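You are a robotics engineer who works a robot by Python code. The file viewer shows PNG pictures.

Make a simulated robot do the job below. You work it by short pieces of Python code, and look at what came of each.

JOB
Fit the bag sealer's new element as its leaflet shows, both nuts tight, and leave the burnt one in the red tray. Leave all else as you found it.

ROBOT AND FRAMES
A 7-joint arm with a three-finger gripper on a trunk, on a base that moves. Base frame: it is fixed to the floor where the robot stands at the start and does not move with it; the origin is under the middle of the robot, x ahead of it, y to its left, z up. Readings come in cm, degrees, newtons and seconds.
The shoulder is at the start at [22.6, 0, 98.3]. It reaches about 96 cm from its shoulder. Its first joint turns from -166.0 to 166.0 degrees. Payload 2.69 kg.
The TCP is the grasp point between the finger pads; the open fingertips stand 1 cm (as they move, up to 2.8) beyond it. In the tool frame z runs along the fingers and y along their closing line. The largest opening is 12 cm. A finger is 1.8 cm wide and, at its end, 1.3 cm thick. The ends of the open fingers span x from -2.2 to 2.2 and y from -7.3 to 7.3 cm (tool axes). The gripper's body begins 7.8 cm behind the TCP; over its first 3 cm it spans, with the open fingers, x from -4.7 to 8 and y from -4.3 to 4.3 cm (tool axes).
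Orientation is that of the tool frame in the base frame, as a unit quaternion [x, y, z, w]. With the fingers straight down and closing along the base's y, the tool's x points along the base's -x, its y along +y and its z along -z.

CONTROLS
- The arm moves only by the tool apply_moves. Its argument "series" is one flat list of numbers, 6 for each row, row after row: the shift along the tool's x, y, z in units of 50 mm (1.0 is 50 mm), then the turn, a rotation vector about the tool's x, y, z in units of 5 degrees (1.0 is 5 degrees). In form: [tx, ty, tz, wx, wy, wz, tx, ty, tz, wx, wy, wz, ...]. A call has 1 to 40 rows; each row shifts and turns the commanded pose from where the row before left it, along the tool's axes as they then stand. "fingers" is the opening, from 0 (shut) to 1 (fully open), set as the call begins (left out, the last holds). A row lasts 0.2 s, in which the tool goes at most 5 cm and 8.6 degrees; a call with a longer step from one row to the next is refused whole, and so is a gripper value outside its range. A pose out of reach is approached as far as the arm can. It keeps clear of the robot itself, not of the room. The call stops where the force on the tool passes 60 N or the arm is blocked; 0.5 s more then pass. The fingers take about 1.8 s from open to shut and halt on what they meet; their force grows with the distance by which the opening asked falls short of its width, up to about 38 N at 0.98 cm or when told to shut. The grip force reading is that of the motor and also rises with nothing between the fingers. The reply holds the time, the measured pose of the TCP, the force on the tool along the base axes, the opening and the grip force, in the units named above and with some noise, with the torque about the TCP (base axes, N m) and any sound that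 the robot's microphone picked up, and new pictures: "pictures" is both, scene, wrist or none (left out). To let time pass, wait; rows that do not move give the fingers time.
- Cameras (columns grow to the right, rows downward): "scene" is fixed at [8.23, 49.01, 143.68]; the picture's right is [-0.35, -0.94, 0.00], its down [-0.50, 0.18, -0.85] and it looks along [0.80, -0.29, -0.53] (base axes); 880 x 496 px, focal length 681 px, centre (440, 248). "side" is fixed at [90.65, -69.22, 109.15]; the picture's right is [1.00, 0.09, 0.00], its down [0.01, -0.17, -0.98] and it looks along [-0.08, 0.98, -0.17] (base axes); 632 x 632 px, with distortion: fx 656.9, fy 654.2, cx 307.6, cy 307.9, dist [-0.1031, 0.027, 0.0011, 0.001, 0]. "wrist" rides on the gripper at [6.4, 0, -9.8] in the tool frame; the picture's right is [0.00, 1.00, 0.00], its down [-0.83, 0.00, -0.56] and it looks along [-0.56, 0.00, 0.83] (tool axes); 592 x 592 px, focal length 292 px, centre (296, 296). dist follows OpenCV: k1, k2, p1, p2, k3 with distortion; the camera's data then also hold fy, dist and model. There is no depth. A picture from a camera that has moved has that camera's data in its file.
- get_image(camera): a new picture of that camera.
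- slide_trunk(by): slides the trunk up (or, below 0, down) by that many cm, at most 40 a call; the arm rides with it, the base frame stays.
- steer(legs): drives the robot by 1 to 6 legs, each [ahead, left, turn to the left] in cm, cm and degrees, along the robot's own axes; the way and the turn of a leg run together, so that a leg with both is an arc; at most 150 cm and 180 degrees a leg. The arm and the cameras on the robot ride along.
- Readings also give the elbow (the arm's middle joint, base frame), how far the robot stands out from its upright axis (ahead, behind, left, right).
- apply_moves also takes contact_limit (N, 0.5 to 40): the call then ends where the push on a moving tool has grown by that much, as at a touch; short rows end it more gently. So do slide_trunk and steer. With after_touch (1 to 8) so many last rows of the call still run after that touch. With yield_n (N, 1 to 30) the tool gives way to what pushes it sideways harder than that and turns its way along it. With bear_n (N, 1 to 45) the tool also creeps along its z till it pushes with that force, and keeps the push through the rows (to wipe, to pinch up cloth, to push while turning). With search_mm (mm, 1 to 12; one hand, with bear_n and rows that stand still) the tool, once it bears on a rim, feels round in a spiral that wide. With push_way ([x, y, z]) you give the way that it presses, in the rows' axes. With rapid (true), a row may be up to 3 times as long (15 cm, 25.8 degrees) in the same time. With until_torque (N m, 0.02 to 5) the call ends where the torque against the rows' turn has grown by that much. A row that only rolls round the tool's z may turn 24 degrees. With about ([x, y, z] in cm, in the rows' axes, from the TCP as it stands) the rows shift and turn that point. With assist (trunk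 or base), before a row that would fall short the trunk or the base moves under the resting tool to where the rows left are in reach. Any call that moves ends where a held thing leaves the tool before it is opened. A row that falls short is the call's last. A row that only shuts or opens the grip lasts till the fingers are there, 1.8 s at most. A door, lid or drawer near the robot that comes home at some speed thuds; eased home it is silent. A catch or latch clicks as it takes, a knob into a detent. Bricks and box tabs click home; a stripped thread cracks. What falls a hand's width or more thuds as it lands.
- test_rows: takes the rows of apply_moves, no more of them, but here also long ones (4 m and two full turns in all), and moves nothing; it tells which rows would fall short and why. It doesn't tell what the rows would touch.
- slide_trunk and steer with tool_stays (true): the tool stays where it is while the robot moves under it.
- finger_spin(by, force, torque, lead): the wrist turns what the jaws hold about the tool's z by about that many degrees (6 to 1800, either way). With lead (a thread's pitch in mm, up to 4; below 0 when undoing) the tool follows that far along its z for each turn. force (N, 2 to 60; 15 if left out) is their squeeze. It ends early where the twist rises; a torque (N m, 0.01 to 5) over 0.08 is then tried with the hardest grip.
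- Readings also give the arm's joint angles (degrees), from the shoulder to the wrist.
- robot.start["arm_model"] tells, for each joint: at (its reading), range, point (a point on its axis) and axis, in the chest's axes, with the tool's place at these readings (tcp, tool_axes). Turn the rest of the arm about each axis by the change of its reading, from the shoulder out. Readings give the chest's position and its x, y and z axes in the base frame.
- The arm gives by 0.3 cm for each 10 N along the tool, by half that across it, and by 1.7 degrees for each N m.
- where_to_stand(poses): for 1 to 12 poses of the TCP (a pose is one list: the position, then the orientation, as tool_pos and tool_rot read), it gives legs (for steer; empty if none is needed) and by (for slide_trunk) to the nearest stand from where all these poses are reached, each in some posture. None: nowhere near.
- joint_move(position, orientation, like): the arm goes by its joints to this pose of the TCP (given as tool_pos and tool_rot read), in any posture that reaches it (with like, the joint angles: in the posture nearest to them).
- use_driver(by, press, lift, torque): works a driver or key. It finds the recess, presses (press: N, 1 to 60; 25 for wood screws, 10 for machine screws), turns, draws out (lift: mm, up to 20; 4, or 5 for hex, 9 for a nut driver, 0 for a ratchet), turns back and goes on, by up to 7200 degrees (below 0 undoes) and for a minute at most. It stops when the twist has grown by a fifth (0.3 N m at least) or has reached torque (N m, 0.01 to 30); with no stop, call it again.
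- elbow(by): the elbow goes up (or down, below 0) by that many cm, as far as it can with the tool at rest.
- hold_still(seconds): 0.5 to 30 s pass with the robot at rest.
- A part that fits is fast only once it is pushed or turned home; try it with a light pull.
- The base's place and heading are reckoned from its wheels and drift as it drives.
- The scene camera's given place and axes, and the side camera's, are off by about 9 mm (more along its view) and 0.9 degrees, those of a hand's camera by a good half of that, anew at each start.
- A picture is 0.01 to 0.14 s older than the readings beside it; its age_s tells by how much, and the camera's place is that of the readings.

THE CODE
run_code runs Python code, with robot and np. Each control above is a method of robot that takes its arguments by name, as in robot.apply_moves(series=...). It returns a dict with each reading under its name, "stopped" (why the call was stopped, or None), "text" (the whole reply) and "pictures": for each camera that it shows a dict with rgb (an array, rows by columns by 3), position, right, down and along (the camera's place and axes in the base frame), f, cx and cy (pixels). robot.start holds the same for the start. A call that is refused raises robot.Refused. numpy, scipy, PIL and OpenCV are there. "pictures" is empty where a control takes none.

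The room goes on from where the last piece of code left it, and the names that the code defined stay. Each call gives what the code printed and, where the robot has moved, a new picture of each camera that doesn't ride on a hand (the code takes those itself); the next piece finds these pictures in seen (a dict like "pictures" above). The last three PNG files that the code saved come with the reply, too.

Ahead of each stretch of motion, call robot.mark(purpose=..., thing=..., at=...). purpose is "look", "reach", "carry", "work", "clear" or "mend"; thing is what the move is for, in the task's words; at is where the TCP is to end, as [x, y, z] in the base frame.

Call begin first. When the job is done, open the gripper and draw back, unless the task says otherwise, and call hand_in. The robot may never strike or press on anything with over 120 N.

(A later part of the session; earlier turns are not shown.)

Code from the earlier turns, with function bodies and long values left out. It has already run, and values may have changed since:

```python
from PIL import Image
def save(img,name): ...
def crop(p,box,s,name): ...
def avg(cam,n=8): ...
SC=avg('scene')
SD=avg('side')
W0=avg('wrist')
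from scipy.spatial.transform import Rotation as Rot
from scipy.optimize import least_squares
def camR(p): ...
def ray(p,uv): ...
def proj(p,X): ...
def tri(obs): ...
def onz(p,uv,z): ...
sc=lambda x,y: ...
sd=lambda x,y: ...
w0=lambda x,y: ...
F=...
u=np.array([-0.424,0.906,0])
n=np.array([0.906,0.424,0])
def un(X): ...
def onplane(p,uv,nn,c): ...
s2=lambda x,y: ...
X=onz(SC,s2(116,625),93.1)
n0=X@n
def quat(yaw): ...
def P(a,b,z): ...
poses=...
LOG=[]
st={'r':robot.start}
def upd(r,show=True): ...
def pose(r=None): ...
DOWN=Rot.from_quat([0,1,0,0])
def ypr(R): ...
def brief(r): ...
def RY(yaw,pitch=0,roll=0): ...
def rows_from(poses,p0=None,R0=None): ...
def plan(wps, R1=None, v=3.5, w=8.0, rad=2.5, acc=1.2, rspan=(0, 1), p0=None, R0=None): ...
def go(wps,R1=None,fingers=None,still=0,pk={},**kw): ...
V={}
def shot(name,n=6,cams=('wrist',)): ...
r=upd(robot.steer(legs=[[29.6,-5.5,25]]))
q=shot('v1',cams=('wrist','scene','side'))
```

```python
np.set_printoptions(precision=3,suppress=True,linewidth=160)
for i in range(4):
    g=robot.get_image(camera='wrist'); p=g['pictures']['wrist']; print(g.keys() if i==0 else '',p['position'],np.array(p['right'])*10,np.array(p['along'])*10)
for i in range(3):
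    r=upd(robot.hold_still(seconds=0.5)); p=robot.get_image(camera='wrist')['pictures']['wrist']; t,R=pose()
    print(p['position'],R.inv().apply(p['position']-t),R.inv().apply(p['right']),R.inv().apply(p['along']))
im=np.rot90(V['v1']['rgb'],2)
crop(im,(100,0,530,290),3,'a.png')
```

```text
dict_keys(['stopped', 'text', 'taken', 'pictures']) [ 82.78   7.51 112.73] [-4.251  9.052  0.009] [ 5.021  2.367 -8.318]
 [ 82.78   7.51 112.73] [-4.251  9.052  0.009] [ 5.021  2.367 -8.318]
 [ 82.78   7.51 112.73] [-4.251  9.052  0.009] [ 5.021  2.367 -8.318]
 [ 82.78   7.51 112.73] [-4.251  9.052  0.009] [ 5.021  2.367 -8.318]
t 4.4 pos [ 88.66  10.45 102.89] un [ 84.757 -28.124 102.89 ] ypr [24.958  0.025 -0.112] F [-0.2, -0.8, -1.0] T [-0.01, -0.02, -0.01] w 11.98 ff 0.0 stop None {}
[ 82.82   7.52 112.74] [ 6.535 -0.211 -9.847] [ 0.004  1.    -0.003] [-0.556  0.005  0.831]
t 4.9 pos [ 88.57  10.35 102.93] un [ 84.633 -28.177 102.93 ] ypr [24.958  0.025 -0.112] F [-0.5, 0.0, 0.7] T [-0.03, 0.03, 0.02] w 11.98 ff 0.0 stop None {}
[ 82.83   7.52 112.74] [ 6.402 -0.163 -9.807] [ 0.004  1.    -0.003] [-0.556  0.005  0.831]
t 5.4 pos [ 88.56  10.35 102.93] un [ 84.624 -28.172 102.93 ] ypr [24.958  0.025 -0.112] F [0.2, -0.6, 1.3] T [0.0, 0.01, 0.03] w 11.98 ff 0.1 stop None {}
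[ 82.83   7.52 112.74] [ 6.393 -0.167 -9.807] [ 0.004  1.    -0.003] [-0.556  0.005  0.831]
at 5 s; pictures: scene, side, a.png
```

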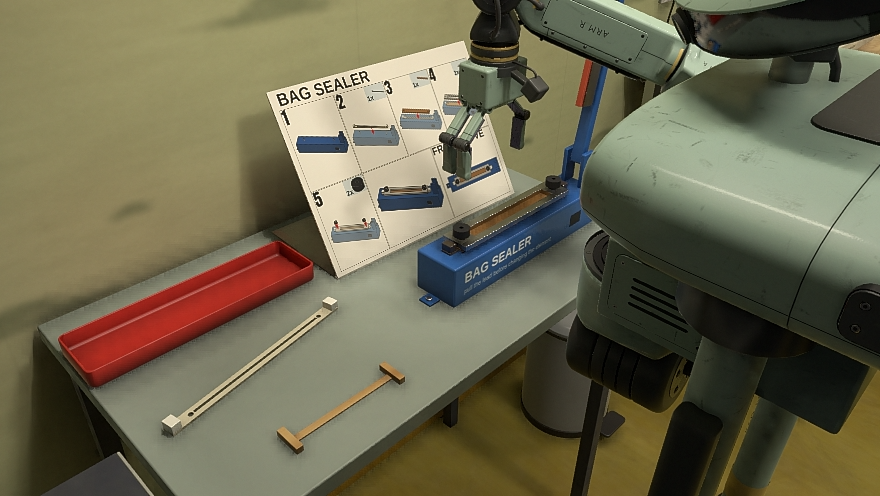

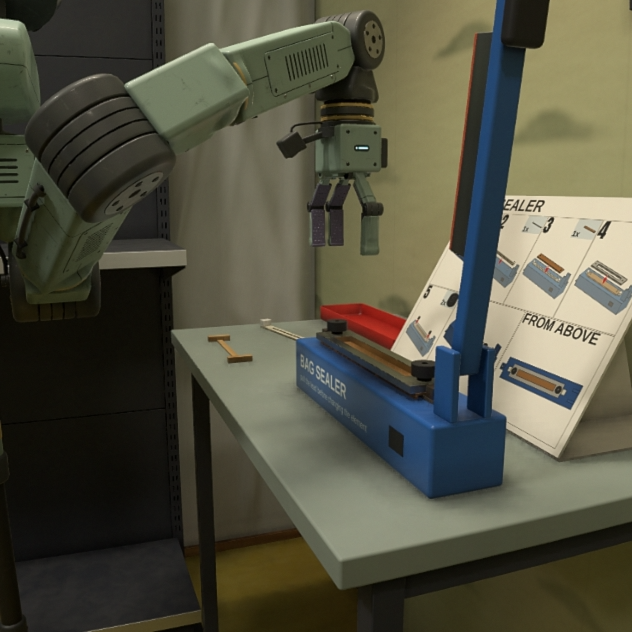

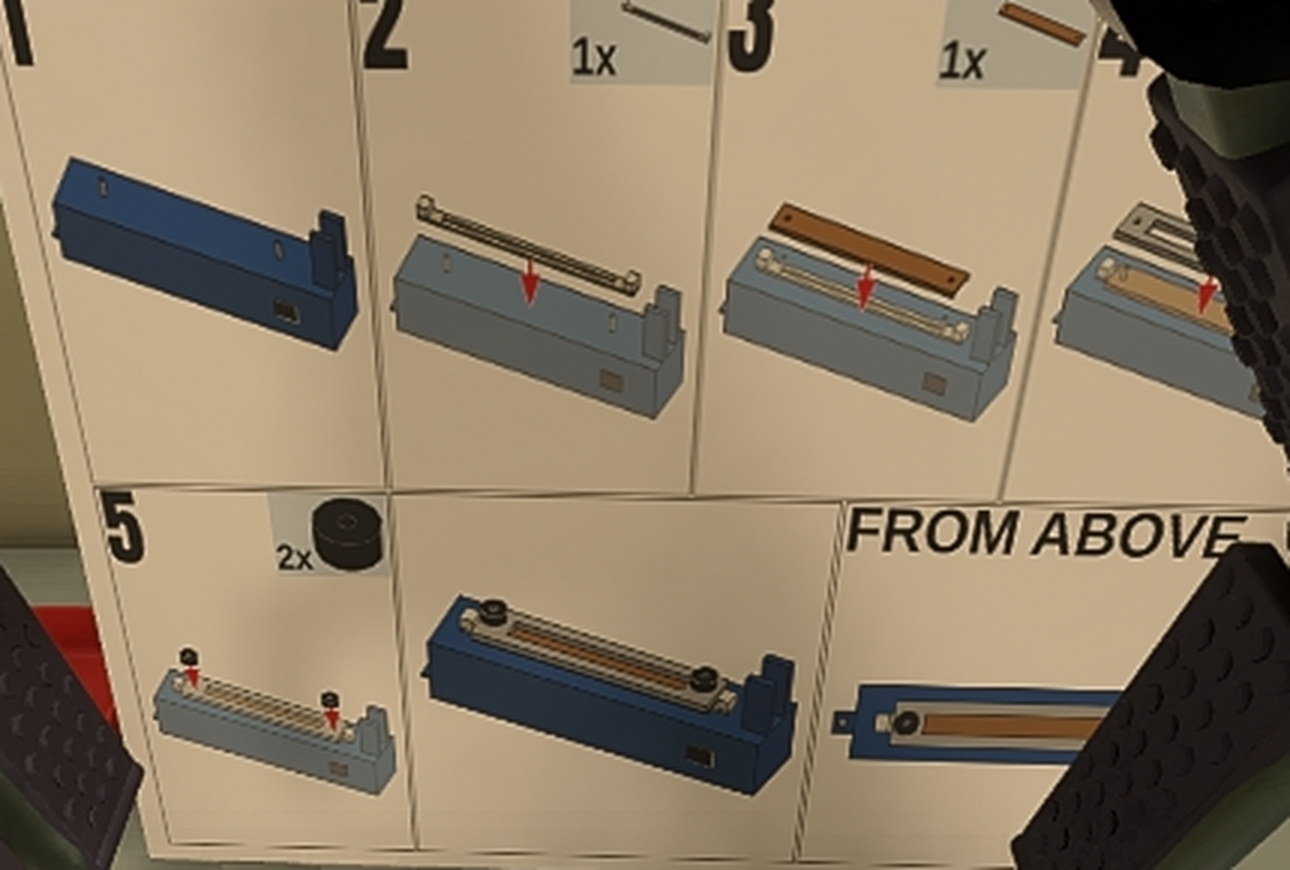

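```python
v1=V['v1']
for z in (92.3,92.8,93.3):
    a,b=onz(v1,(366,223),z),onz(v1,(28.5,222),z); print(z,un(a),un(b),np.linalg.norm(a-b))
print([ (un(x[0]),x[1]) for x in [tri([(v1,(28.5,222)),(W0,w0(434,650))]),tri([(v1,(28.5,222)),(SD,sd(506,640))]),tri([(v1,(366,223)),(SD,sd(199,493))]),tri([(v1,(366,223)),(SC,sc(307,487))])]])
from PIL import ImageDraw
def zoom(p,box,s,name=None,marks=(),gain=1.0,gamma=1.0,step=10):
    rgb=np.clip(255*(p['rgb']/255.*gain)**gamma,0,255).astype(np.uint8)
    box=tuple(int(x) for x in box)
    im=Image.fromarray(rgb).crop(box); im=im.resize((int(im.width*s),int(im.height*s)),Image.BICUBIC); d=ImageDraw.Draw(im)
    for x in range(-(-box[0]//step)*step,box[2],step): d.line([((x-box[0])*s,0),((x-box[0])*s,8)],fill=(0,255,0)); d.text(((x-box[0])*s+2,8),str(x),fill=(0,255,0))
    for y in range(-(-box[1]//step)*step,box[3],step): d.line([(0,(y-box[1])*s),(8,(y-box[1])*s)],fill=(0,255,0)); d.text((10,(y-box[1])*s-5),str(y),fill=(0,255,0))
    cols=[(0,255,255),(255,0,255),(255,255,0),(0,255,0),(255,0,0)]
    for i,m in enumerate(marks):
        for x,y in np.atleast_2d(m):
            X,Y=(x-box[0])*s,(y-box[1])*s; d.ellipse([X-1.2,Y-1.2,X+1.2,Y+1.2],fill=cols[i%5])
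    if name: im.save(name)
    return im
zoom(v1,(320,140,450,270),8,'a.png',gamma=0.7)
zoom(v1,(0,140,130,270),8,'b.png',gamma=0.7)
zoom(V['v1_side'],(270,90,400,270),6,'c.png',gamma=0.8)
```

```text
92.3 [ 85.485 -23.215  92.3  ] [ 85.436 -47.507  92.3  ] 24.284912227426247
92.8 [ 85.307 -23.339  92.8  ] [ 85.258 -47.037  92.8  ] 23.690567826363438
93.3 [ 85.128 -23.464  93.3  ] [ 85.081 -46.567  93.3  ] 23.096223425300636
[(array([ 85.075, -46.689,  93.399]), [array([-3. ,  0.4]), array([ 0.9, -1.5])]), (array([ 85.082, -46.897,  92.789]), [array([ 0.8, -2.5]), array([ 1.6, -1. ])]), (array([ 85.467, -23.269,  92.471]), [array([-0.2,  0.6]), array([-0.3,  0.1])]), (array([ 86.027, -22.945,  92.93 ]), [array([ 4.5, 10.4]), array([4.9, 2.6])])]
at 5 s; pictures: a.png, b.png, c.png
```

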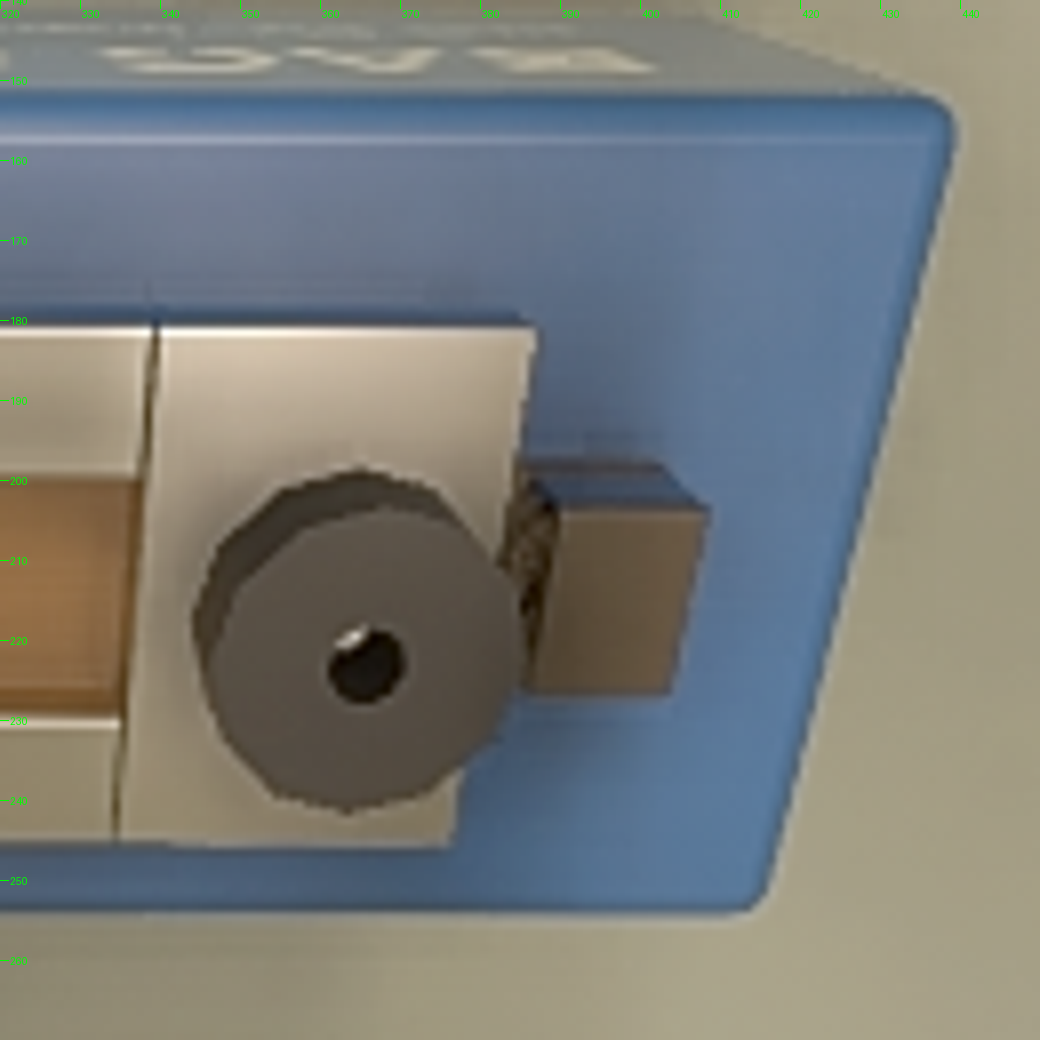

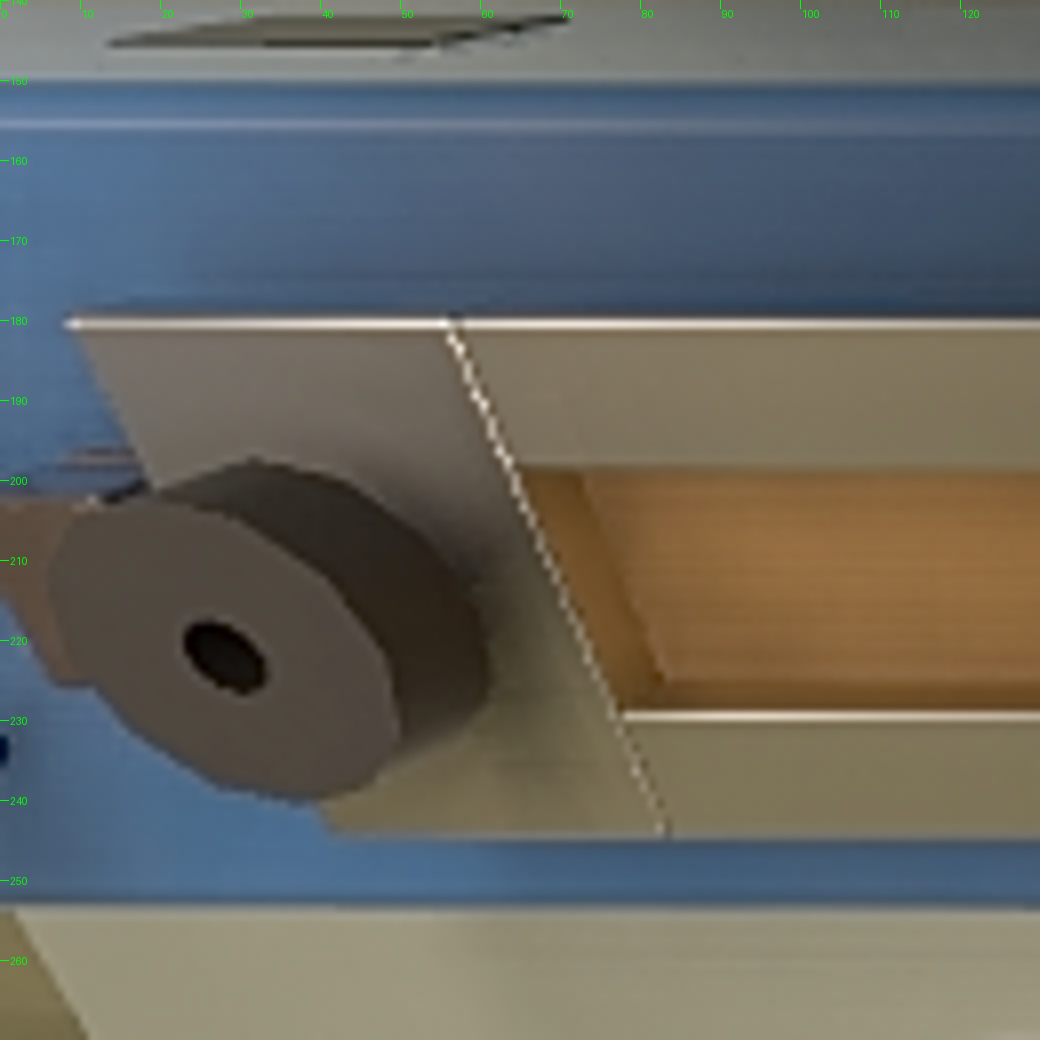

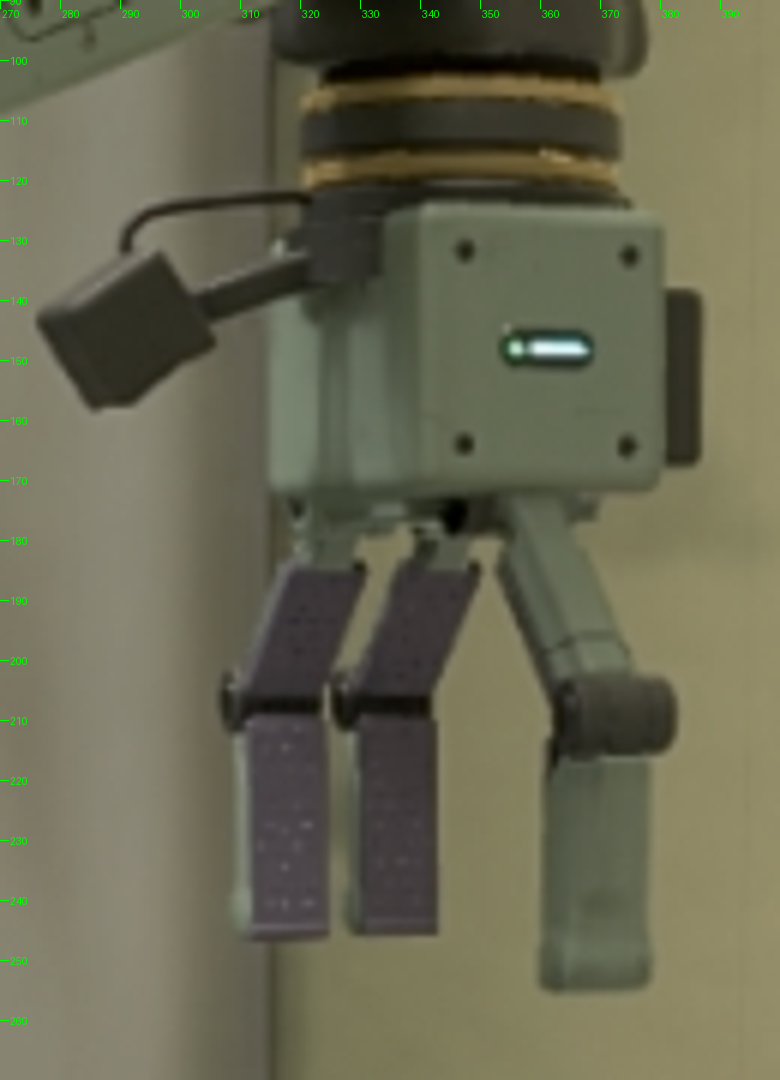

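```python
def mark(purpose,thing,at): robot.mark(purpose=purpose,thing=thing,at=[float(x) for x in at])
mark('reach','left nut',P(85.35,-23.3,94.3))
r=go([P(85.35,-23.3,99.5)],RY(-65),fingers=0.42,still=1); print(r['joint angles'],r['elbow'])
v2=shot('v2',cams=('wrist','scene','side'))
zoom(v2,(0,0,592,592),2,'a.png',gamma=0.8,step=50)
t,R=pose(); print(R.inv().apply(v2['position']-t),R.inv().apply(v2['right']),R.inv().apply(v2['along']))
```

```text
t 8.5 pos [87.43 15.06 99.43] un [ 85.597 -23.426  99.43 ] ypr [-64.934  -0.035   0.158] F [0.1, 0.4, 0.8] T [-0.02, -0.01, 0.01] w 5.04 ff 0.0 stop None {}
[82.8, 112.1, -63.0, 115.2, -57.9, 102.6, -48.8] [70.85, -15.39, 113.49]
[ 6.371 -0.082 -9.844] [ 0.006  1.    -0.001] [-0.556  0.004  0.831]
at 9 s; pictures: scene, side, a.png
```

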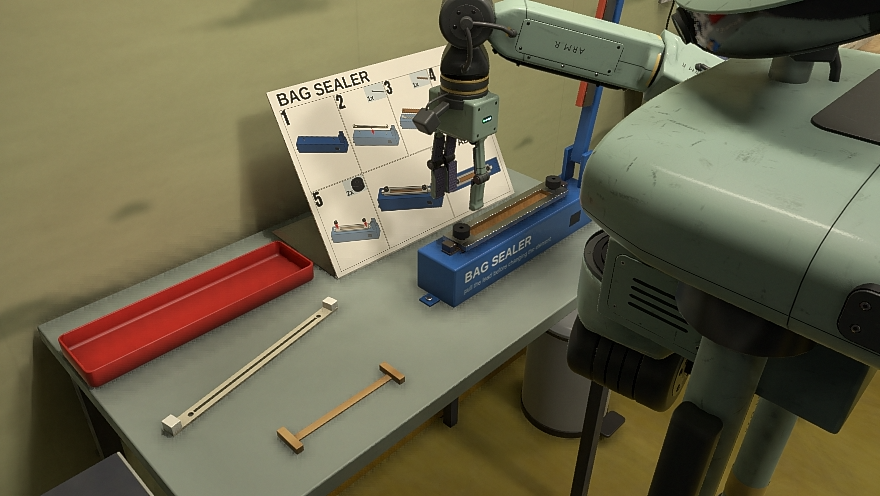

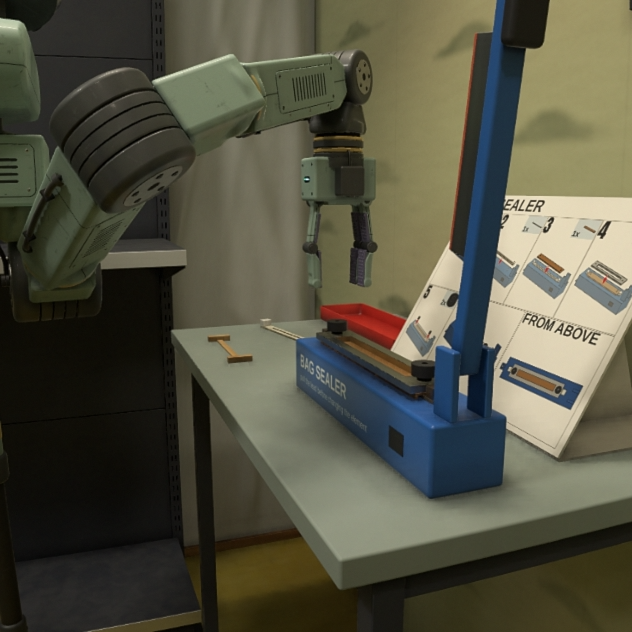

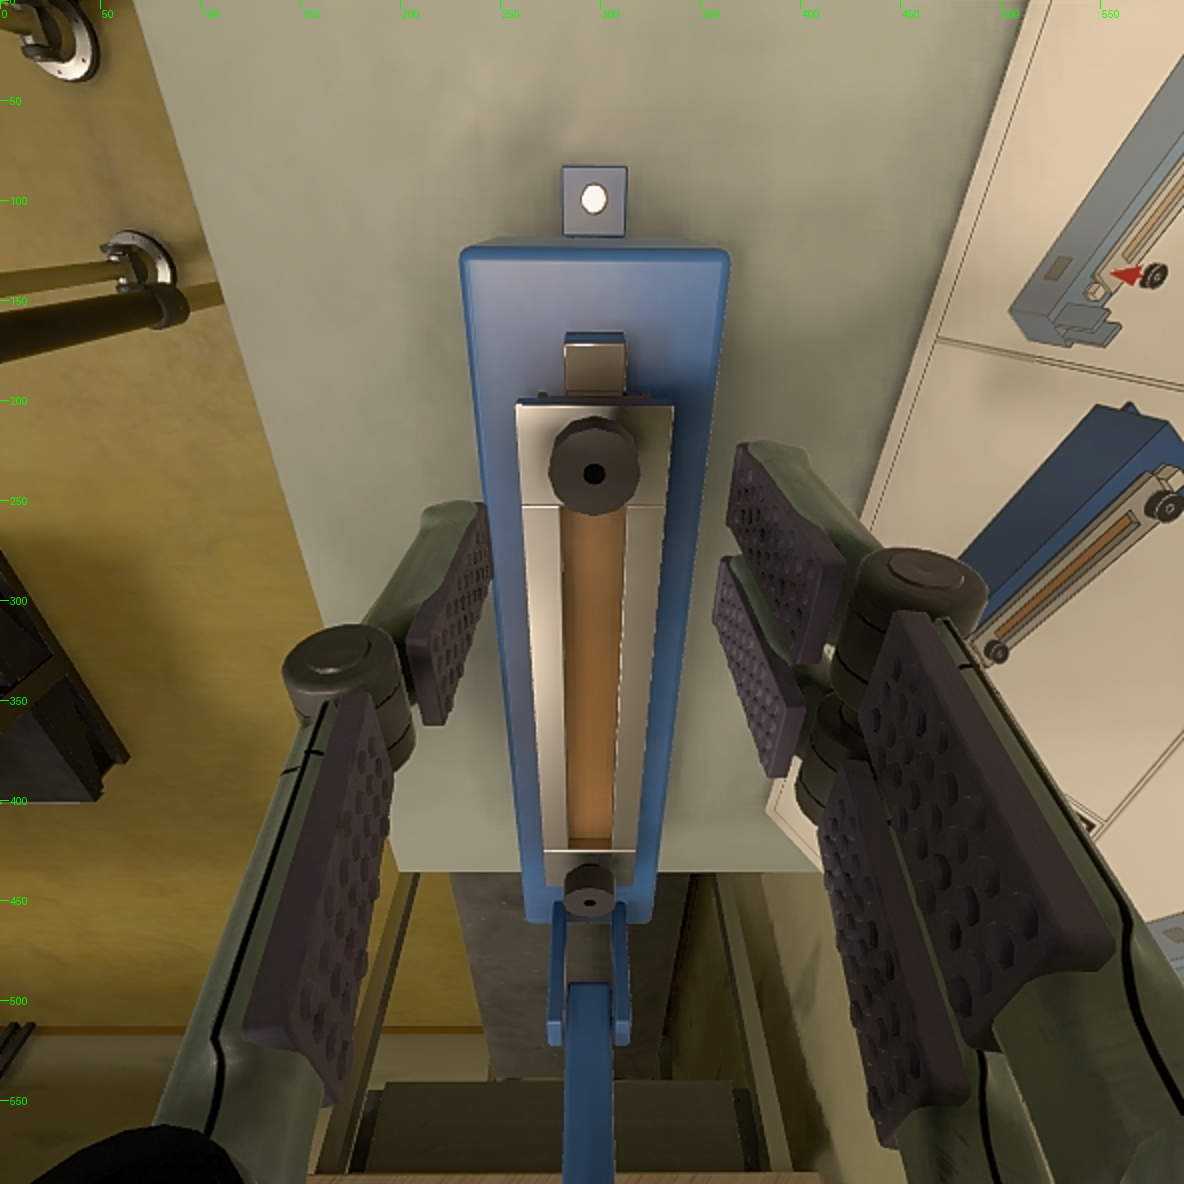

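```python
zoom(v2,(230,150,380,320),7,'a.png',gamma=0.7)
zoom(v2,(250,410,340,530),10,'b.png',gamma=0.7)
zoom(V['v2_side'],(290,150,400,350),6,'c.png',gamma=0.7)
```

```text
at 9 s; pictures: a.png, b.png, c.png
```

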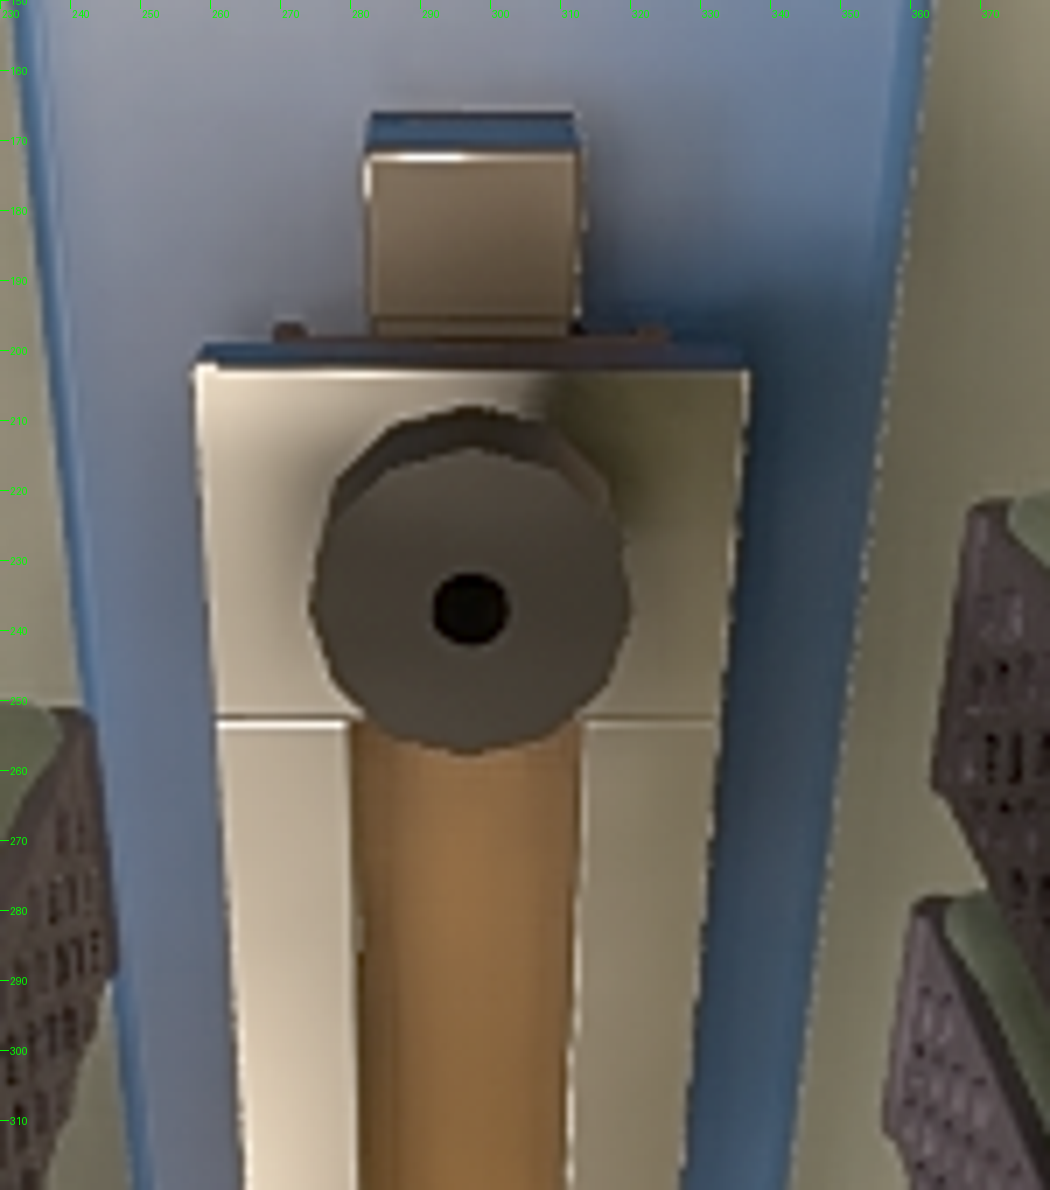

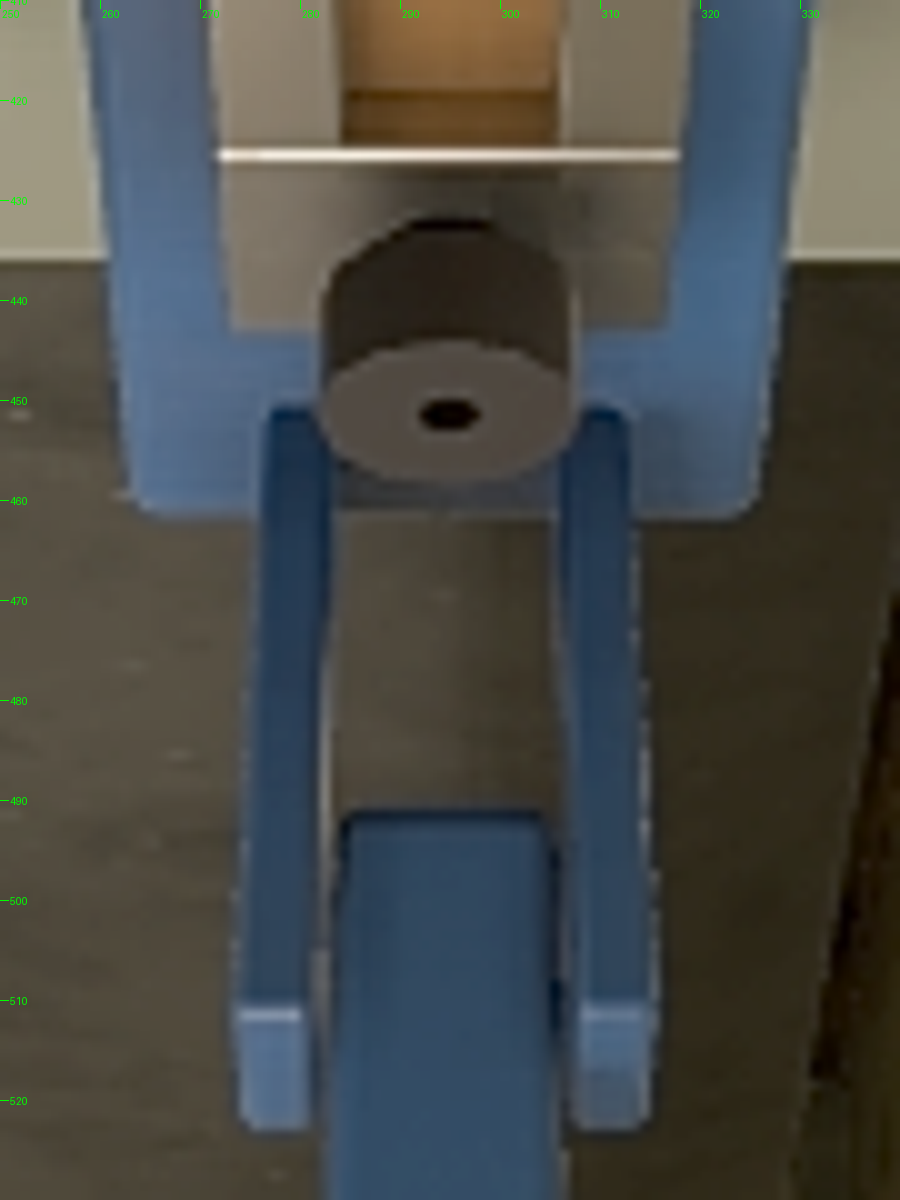

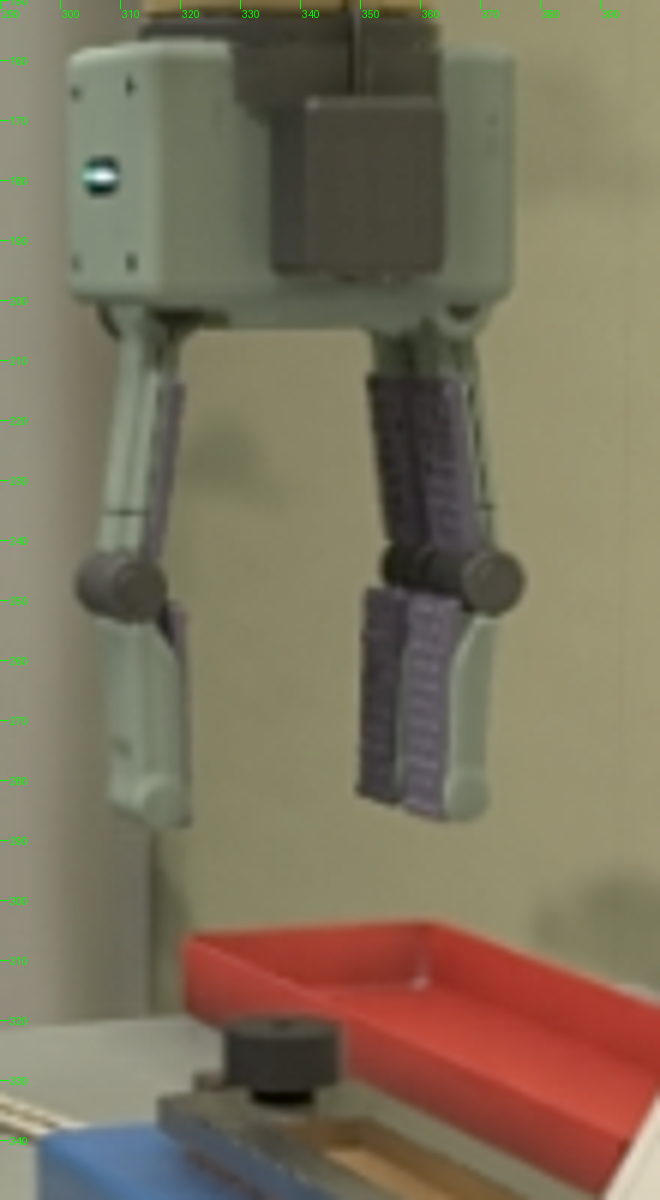

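```python
def orth(M): 
    U,_,Vt=np.linalg.svd(M); return U@Vt
MR=DOWN.inv().as_matrix()@orth(camR(W0)); Mt=np.array([6.44,-0.14,-9.81])
def toolpose(p):
    Rt=orth(camR(p))@MR.T; return np.array(p['position'])-Rt@Mt,Rt
def adj(p,x):
    q=dict(p); R=orth(camR(p)); q['position']=np.array(p['position'])+R@x[:3]; R2=R@Rot.from_rotvec(x[3:6],degrees=True).as_matrix()
    q['right'],q['down'],q['along']=R2.T; return q
V['w0']=W0
a1=lambda x,y:(320+x/8,140+y/8); b1=lambda x,y:(x/8,140+y/8); a2=lambda x,y:(230+x/7,150+y/7); b2=lambda x,y:(250+x/10,410+y/10)
OBS=[ # view, point, uv, sigma
('v1','nutL',a1(366,664),.3),('v1','nutR',b1(225,657),.3),('v1','fLF',a1(538,326),.5),('v1','fLB',a1(451,848),.5),('v1','fRF',b1(66,319),.5),('v1','fRB',b1(331,835),.5),
('v1','sLF',a1(157,324),.5),('v1','sLB',a1(115,843),.5),('v1','sRF',b1(453,318),.5),('v1','sRB',b1(668,836),.5),('v1','bLF',a1(711,508),.5),('v1','bLB',a1(671,696),.5),
('v2','nutL',a2(470,609),.3),('v2','nutR',b2(449,414),.3),('v2','fLF',a2(193,366),.5),('v2','fLB',a2(751,370),.5),('v2','fRF',b2(232,331),.5),('v2','fRB',b2(666,331),.5),
('v2','sLF',a2(216,718),.5),('v2','sLB',a2(722,720),.5),('v2','sRF',b2(217,151),.5),('v2','sRB',b2(681,152),.5),('v2','bLF',a2(363,152),.5),('v2','bLB',a2(583,152),.5),
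('v2','screw',(297,99.3),.5),('scene','screw',sc(144,840),.5),
('scene','nutL',sc(307,487),.3),('scene','nutR',sc(767,243),.3),('scene','fLF',sc(328,584),.6),('scene','fLB',sc(217,528),.6),('scene','fRF',sc(838,303),.7),
('side','nutL',(290+283/6,150+1025/6),.3),('side','nutR',sd(506,640),.3),('side','fLF',(290+158/6,150+1099/6),.6),('side','fRF',sd(455,724),.6),
('w0','nutR',w0(434,650),.4),('w0','fRF',w0(341,541),.7),('w0','sRF',w0(458,523),.7)]
for k in ['topFL','botFL','topFR','botFR','sock','tabFR']:
    for p,uv in F[k]: OBS.append(('scene' if p is SC else 'side' if p is SD else 'w0',k,uv,0.5 if k=='sock' else 1.3))
OBS+=[('v1','sock',(42,144),1.0),('v1','topFL',(438,154),2),('v2','topFL',(232,126),2),('v1','leafL',(592-150,592-286),1),('scene','leafL',(260+308/4,30+990/4),1)]
# tool points: (camera, wrist view giving the pose, name, uv, sigma)
TOBS=[('side','w0','led',(157/3,50+592/3),.4),('side','v1','led',(270+548/6,90+348/6),.3),('side','v2','led',(290+101/6,150+175/6),.3),('scene','v2','led',(487,119.5),.7)]
FING=[((0.9,-5.99,1.0),(143,273.5)),((-0.9,-5.99,1.0),(154.5,309)),((2.2,5.99,1.0),(478,240.5)),((0.4,5.99,1.0),(463,283)),((-0.4,5.99,1.0),(455,302)),((-2.2,5.99,1.0),(444.5,334.5))]
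FING2=[((0.9,-2.52),(243,251.5)),((-0.9,-2.52),(246.8,289)),((2.2,2.52),(368.5,222)),((0.4,2.52),(363,262)),((-0.4,2.52),(360.5,279)),((-2.2,2.52),(356.2,311))]
CT=dict(position=Mt,right=MR[:,0],down=MR[:,1],along=MR[:,2],f=291.9,cx=296,cy=296)
def drift(p,d):
    R=Rot.from_euler('z',d[2],degrees=True); q=dict(p); q['position']=R.apply(p['position'])+[d[0],d[1],0]
    for k in('right','down','along'): q[k]=R.apply(p[k])
    return q
CAL={}
def BA(fs=2.0,show=True):
    names=sorted({o[1] for o in OBS}); tn=sorted({o[2] for o in TOBS})
    base=lambda v: SC if v=='scene' else SD if v=='side' else V[v]
    X0=[tri([(base(o[0]),o[2]) for o in OBS if o[1]==k])[0] for k in names]
    x0=np.r_[np.zeros(21),2.6,np.ravel(X0),np.tile([0,-4.3,-11],len(tn))]
    def res(x,v=False):
        cams={k:(adj(SC,x[6:12]) if k=='scene' else adj(SD,x[12:18]) if k=='side' else adj(drift(W0,x[18:21]),x[:6]) if k=='w0' else adj(V[k],x[:6])) for k in {o[0] for o in OBS}}
        pts=x[22:].reshape(-1,3); out=[]
        for c,k,uv,s in OBS:
            e=proj(cams[c],pts[names.index(k)])-uv; out+=list(e/s)
            if v and np.abs(e/s).max()>1.3: print(c,k,e)
        for c,w,k,uv,s in TOBS:
            t,R=toolpose(drift(W0,x[18:21]) if w=='w0' else V[w]); e=proj(cams[c],t+R@pts[len(names)+tn.index(k)])-uv; out+=list(e/s)
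            if v: print(c,w,k,e)
        ct=adj(CT,x[:6])
        for X,uv in FING+[((a,b,x[21]),uv) for (a,b),uv in FING2]:
            e=proj(ct,np.array(X))-uv; out+=list(e/fs)
            if v: print('f',X,e)
        led=pts[len(names)+tn.index('led')]
        return np.r_[out,x[:3]/.35,x[3:6]/.4,x[6:9]/1.2,x[9:12]/.9,x[12:15]/1.2,x[15:18]/.9,x[18:21]/.6,led[0]/.05,(led[1]+4.3)/.07]
    s=least_squares(res,x0,loss='soft_l1',f_scale=2); x=s.x; sd_=np.sqrt(np.diag(np.linalg.inv(s.jac.T@s.jac)))
    if show: res(x,True)
    CAL.update(w=x[:6],scene=x[6:12],side=x[12:18],pts=dict(zip(names+tn,x[22:].reshape(-1,3))))
    print('cost',s.cost,'wrist',x[:6],sd_[:6],'cam in tool',adj(CT,x[:6])['position'],'\nscene',x[6:12],'side',x[12:18],'drift',x[18:21],'tip',x[21])
    for i,k in enumerate(names): print(k,un(CAL['pts'][k]),sd_[22+3*i:25+3*i])
    for k in tn: print(k,CAL['pts'][k])
BA(fs=50,show=False); BA()
```

```text
cost 13.905103553414978 wrist [-0.312  0.053  0.364  0.043 -0.067  0.022] [0.081 0.201 0.293 0.139 0.217 0.259] cam in tool [ 6.192 -0.451 -9.537] 
scene [-0.005 -0.451 -1.498 -0.39   1.031 -0.504] side [ 0.591 -0.83  -0.685 -0.207 -0.391 -0.012] drift [-0.103  0.194  0.15 ] tip 1.7374217054204653
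bLB [ 86.209 -20.582  91.551] [0.041 0.038 0.386]
bLF [ 84.457 -20.588  91.575] [0.045 0.04  0.384]
botFL [ 81.512 -18.62   83.026] [0.185 0.216 0.431]
botFR [ 81.426 -55.25   83.212] [0.18  0.228 0.422]
fLB [ 87.738 -22.356  91.396] [0.037 0.031 0.385]
fLF [ 82.966 -22.338  91.377] [0.045 0.038 0.379]
fRB [ 87.625 -48.274  91.477] [0.143 0.165 0.399]
fRF [ 82.896 -48.279  91.432] [0.111 0.138 0.383]
leafL [ 99.248 -10.738  83.462] [0.18  0.198 0.462]
nutL [ 85.331 -23.831  93.106] [0.027 0.022 0.374]
nutR [ 85.252 -46.78   93.197] [0.099 0.124 0.378]
sLB [ 87.726 -25.619  91.418] [0.036 0.028 0.385]
sLF [ 82.948 -25.614  91.403] [0.04  0.038 0.383]
sRB [ 87.656 -45.074  91.405] [0.123 0.138 0.396]
sRF [ 82.888 -44.994  91.427] [0.101 0.121 0.384]
screw [ 85.343 -17.192  83.51 ] [0.065 0.071 0.424]
sock [ 81.261 -48.839  86.326] [0.122 0.149 0.396]
tabFR [ 70.498 -61.196  82.798] [0.222 0.267 0.417]
topFL [ 81.549 -18.536  89.75 ] [0.094 0.096 0.402]
topFR [ 81.375 -55.078  89.89 ] [0.175 0.22  0.397]
led [  0.014  -4.333 -11.969]
scene screw [0.675 0.007]
scene fLB [-0.84  -0.797]
scene fRF [ 1.208 -0.711]
side w0 led [-0.042  0.148]
side v1 led [ 0.106 -0.321]
side v2 led [0.14  0.226]
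scene v2 led [ 0.144 -0.06 ]
f (0.9, -5.99, 1.0) [ 1.866 -2.193]
f (-0.9, -5.99, 1.0) [3.223 1.006]
f (2.2, 5.99, 1.0) [ 1.725 -1.275]
f (0.4, 5.99, 1.0) [0.108 0.712]
f (-0.4, 5.99, 1.0) [ 1.654 -1.011]
f (-2.2, 5.99, 1.0) [-0.682  0.853]
f (0.9, -2.52, np.float64(2.690328231481895)) [1.71 0.36]
f (-0.9, -2.52, np.float64(2.690328231481895)) [ 1.865 -0.972]
f (2.2, 2.52, np.float64(2.690328231481895)) [ 0.673 -0.011]
f (0.4, 2.52, np.float64(2.690328231481895)) [0.353 0.78 ]
f (-0.4, 2.52, np.float64(2.690328231481895)) [ 0.556 -0.126]
f (-2.2, 2.52, np.float64(2.690328231481895)) [0.227 0.315]
cost 24.92352078388537 wrist [-0.12  -0.546  1.215 -0.19  -0.527  0.029] [0.055 0.038 0.056 0.112 0.158 0.197] cam in tool [ 6.217 -0.261 -8.497] 
scene [-0.275  0.383 -0.829 -0.351  1.178 -0.517] side [ 0.356 -0.019 -0.244 -0.276 -0.199 -0.084] drift [-0.059  0.34   0.126] tip 2.690328231481895
bLB [ 86.265 -20.612  90.611] [0.034 0.031 0.109]
bLF [ 84.522 -20.612  90.633] [0.034 0.033 0.105]
botFL [ 81.582 -18.656  82.113] [0.178 0.212 0.193]
botFR [ 81.374 -55.217  82.405] [0.156 0.188 0.168]
fLB [ 87.778 -22.38   90.471] [0.034 0.028 0.106]
fLF [ 83.027 -22.349  90.453] [0.034 0.033 0.091]
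fRB [ 87.576 -48.244  90.613] [0.125 0.136 0.148]
fRF [ 82.857 -48.222  90.569] [0.089 0.104 0.102]
leafL [ 99.373 -10.871  82.451] [0.165 0.175 0.232]
nutL [ 85.379 -23.831  92.179] [0.021 0.019 0.077]
nutR [ 85.215 -46.73   92.322] [0.078 0.092 0.092]
sLB [ 87.751 -25.623  90.505] [0.035 0.028 0.109]
sLF [ 82.996 -25.603  90.501] [0.033 0.033 0.104]
sRB [ 87.616 -45.033  90.537] [0.108 0.113 0.141]
sRF [ 82.86  -44.934  90.554] [0.083 0.094 0.107]
screw [ 85.375 -17.268  82.572] [0.053 0.056 0.168]
sock [ 81.238 -48.801  85.477] [0.099 0.112 0.119]
tabFR [ 70.464 -61.128  82.005] [0.183 0.209 0.161]
topFL [ 81.628 -18.571  88.816] [0.082 0.09  0.155]
topFR [ 81.328 -55.014  89.056] [0.153 0.18  0.137]
led [  0.03   -4.309 -10.998]
at 9 s; pictures: none, as the robot has not moved
```

```python
MS=[]
def shot(name,n=6,cams=('wrist',)):
    for c in cams:
        q=avg(c,n); q['r']=st['r']; V[name+('' if c=='wrist' else '_'+c)]=q
    return V.get(name)
def fine():
    p=robot.get_image(camera='wrist')['pictures']['wrist']; t,R=toolpose(p)
    t0,R0=pose(); MS.append(np.r_[R.T@(t0-t),(Rot.from_matrix(R).inv()*R0).as_rotvec(degrees=True),t0-t])
    return t,Rot.from_matrix(R)
def where():
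    t,R=fine(); print('   fine',un(t),ypr(R),'reading-fine',MS[-1][:6]); return t,R
def go(wps,R1=None,fingers=None,still=1,pk={},**kw):
    p0,R0=fine()
    ser=rows_from(plan(wps,R1,p0=p0,R0=R0,**pk),p0,R0)+[0.0]*6*still
    if fingers is not None: kw['fingers']=float(fingers)
    r=upd(robot.apply_moves(series=ser,**kw)); where(); return r
def C(name):
    p=V[name]; return adj(p,CAL['scene'] if name.endswith('_scene') else CAL['side'] if name.endswith('_side') else CAL['w'])
print(np.linalg.norm(n))
n=n/np.linalg.norm(n);u=u/np.linalg.norm(u)
NL=CAL['pts']['nutL'].copy(); print(un(NL))
r=go([[NL[0],NL[1],93.65]],RY(-65),fingers=0.34,still=2)
shot('v3',cams=('wrist','side','scene'))
t,R=toolpose(V['v3'])
zoom(C('v3'),(200,200,400,400),5,'a.png',gamma=0.7,marks=[proj(C('v3'),NL),proj(C('v3'),t+R@[0,0,t[2]-NL[2]])])
zoom(V['v3_side'],(290,190,400,370),6,'c.png',gamma=0.7)
zoom(C('v3'),(250,460,340,560),10,'b.png',gamma=0.7,marks=[proj(C('v3'),np.array([CAL['pts'][k] for k in('nutR','fRF','fRB','sRF','sRB')]))])
```

```text
1.0003059531963208
[ 85.353 -23.824  92.179]
t 9.8 pos [87.16 14.63 93.74] un [ 85.144 -23.694  93.74 ] ypr [-65.092   0.228  -0.282] F [0.9, -0.4, 0.6] T [-0.01, 0.01, 0.0] w 4.06 ff 0.1 stop None {}
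   fine [ 85.284 -23.923  93.743] [-65.197   0.237  -0.113] reading-fine [ 0.229 -0.141  0.004  0.169 -0.01  -0.105]
at 10 s; pictures: scene, side, a.png, c.png, b.png
```

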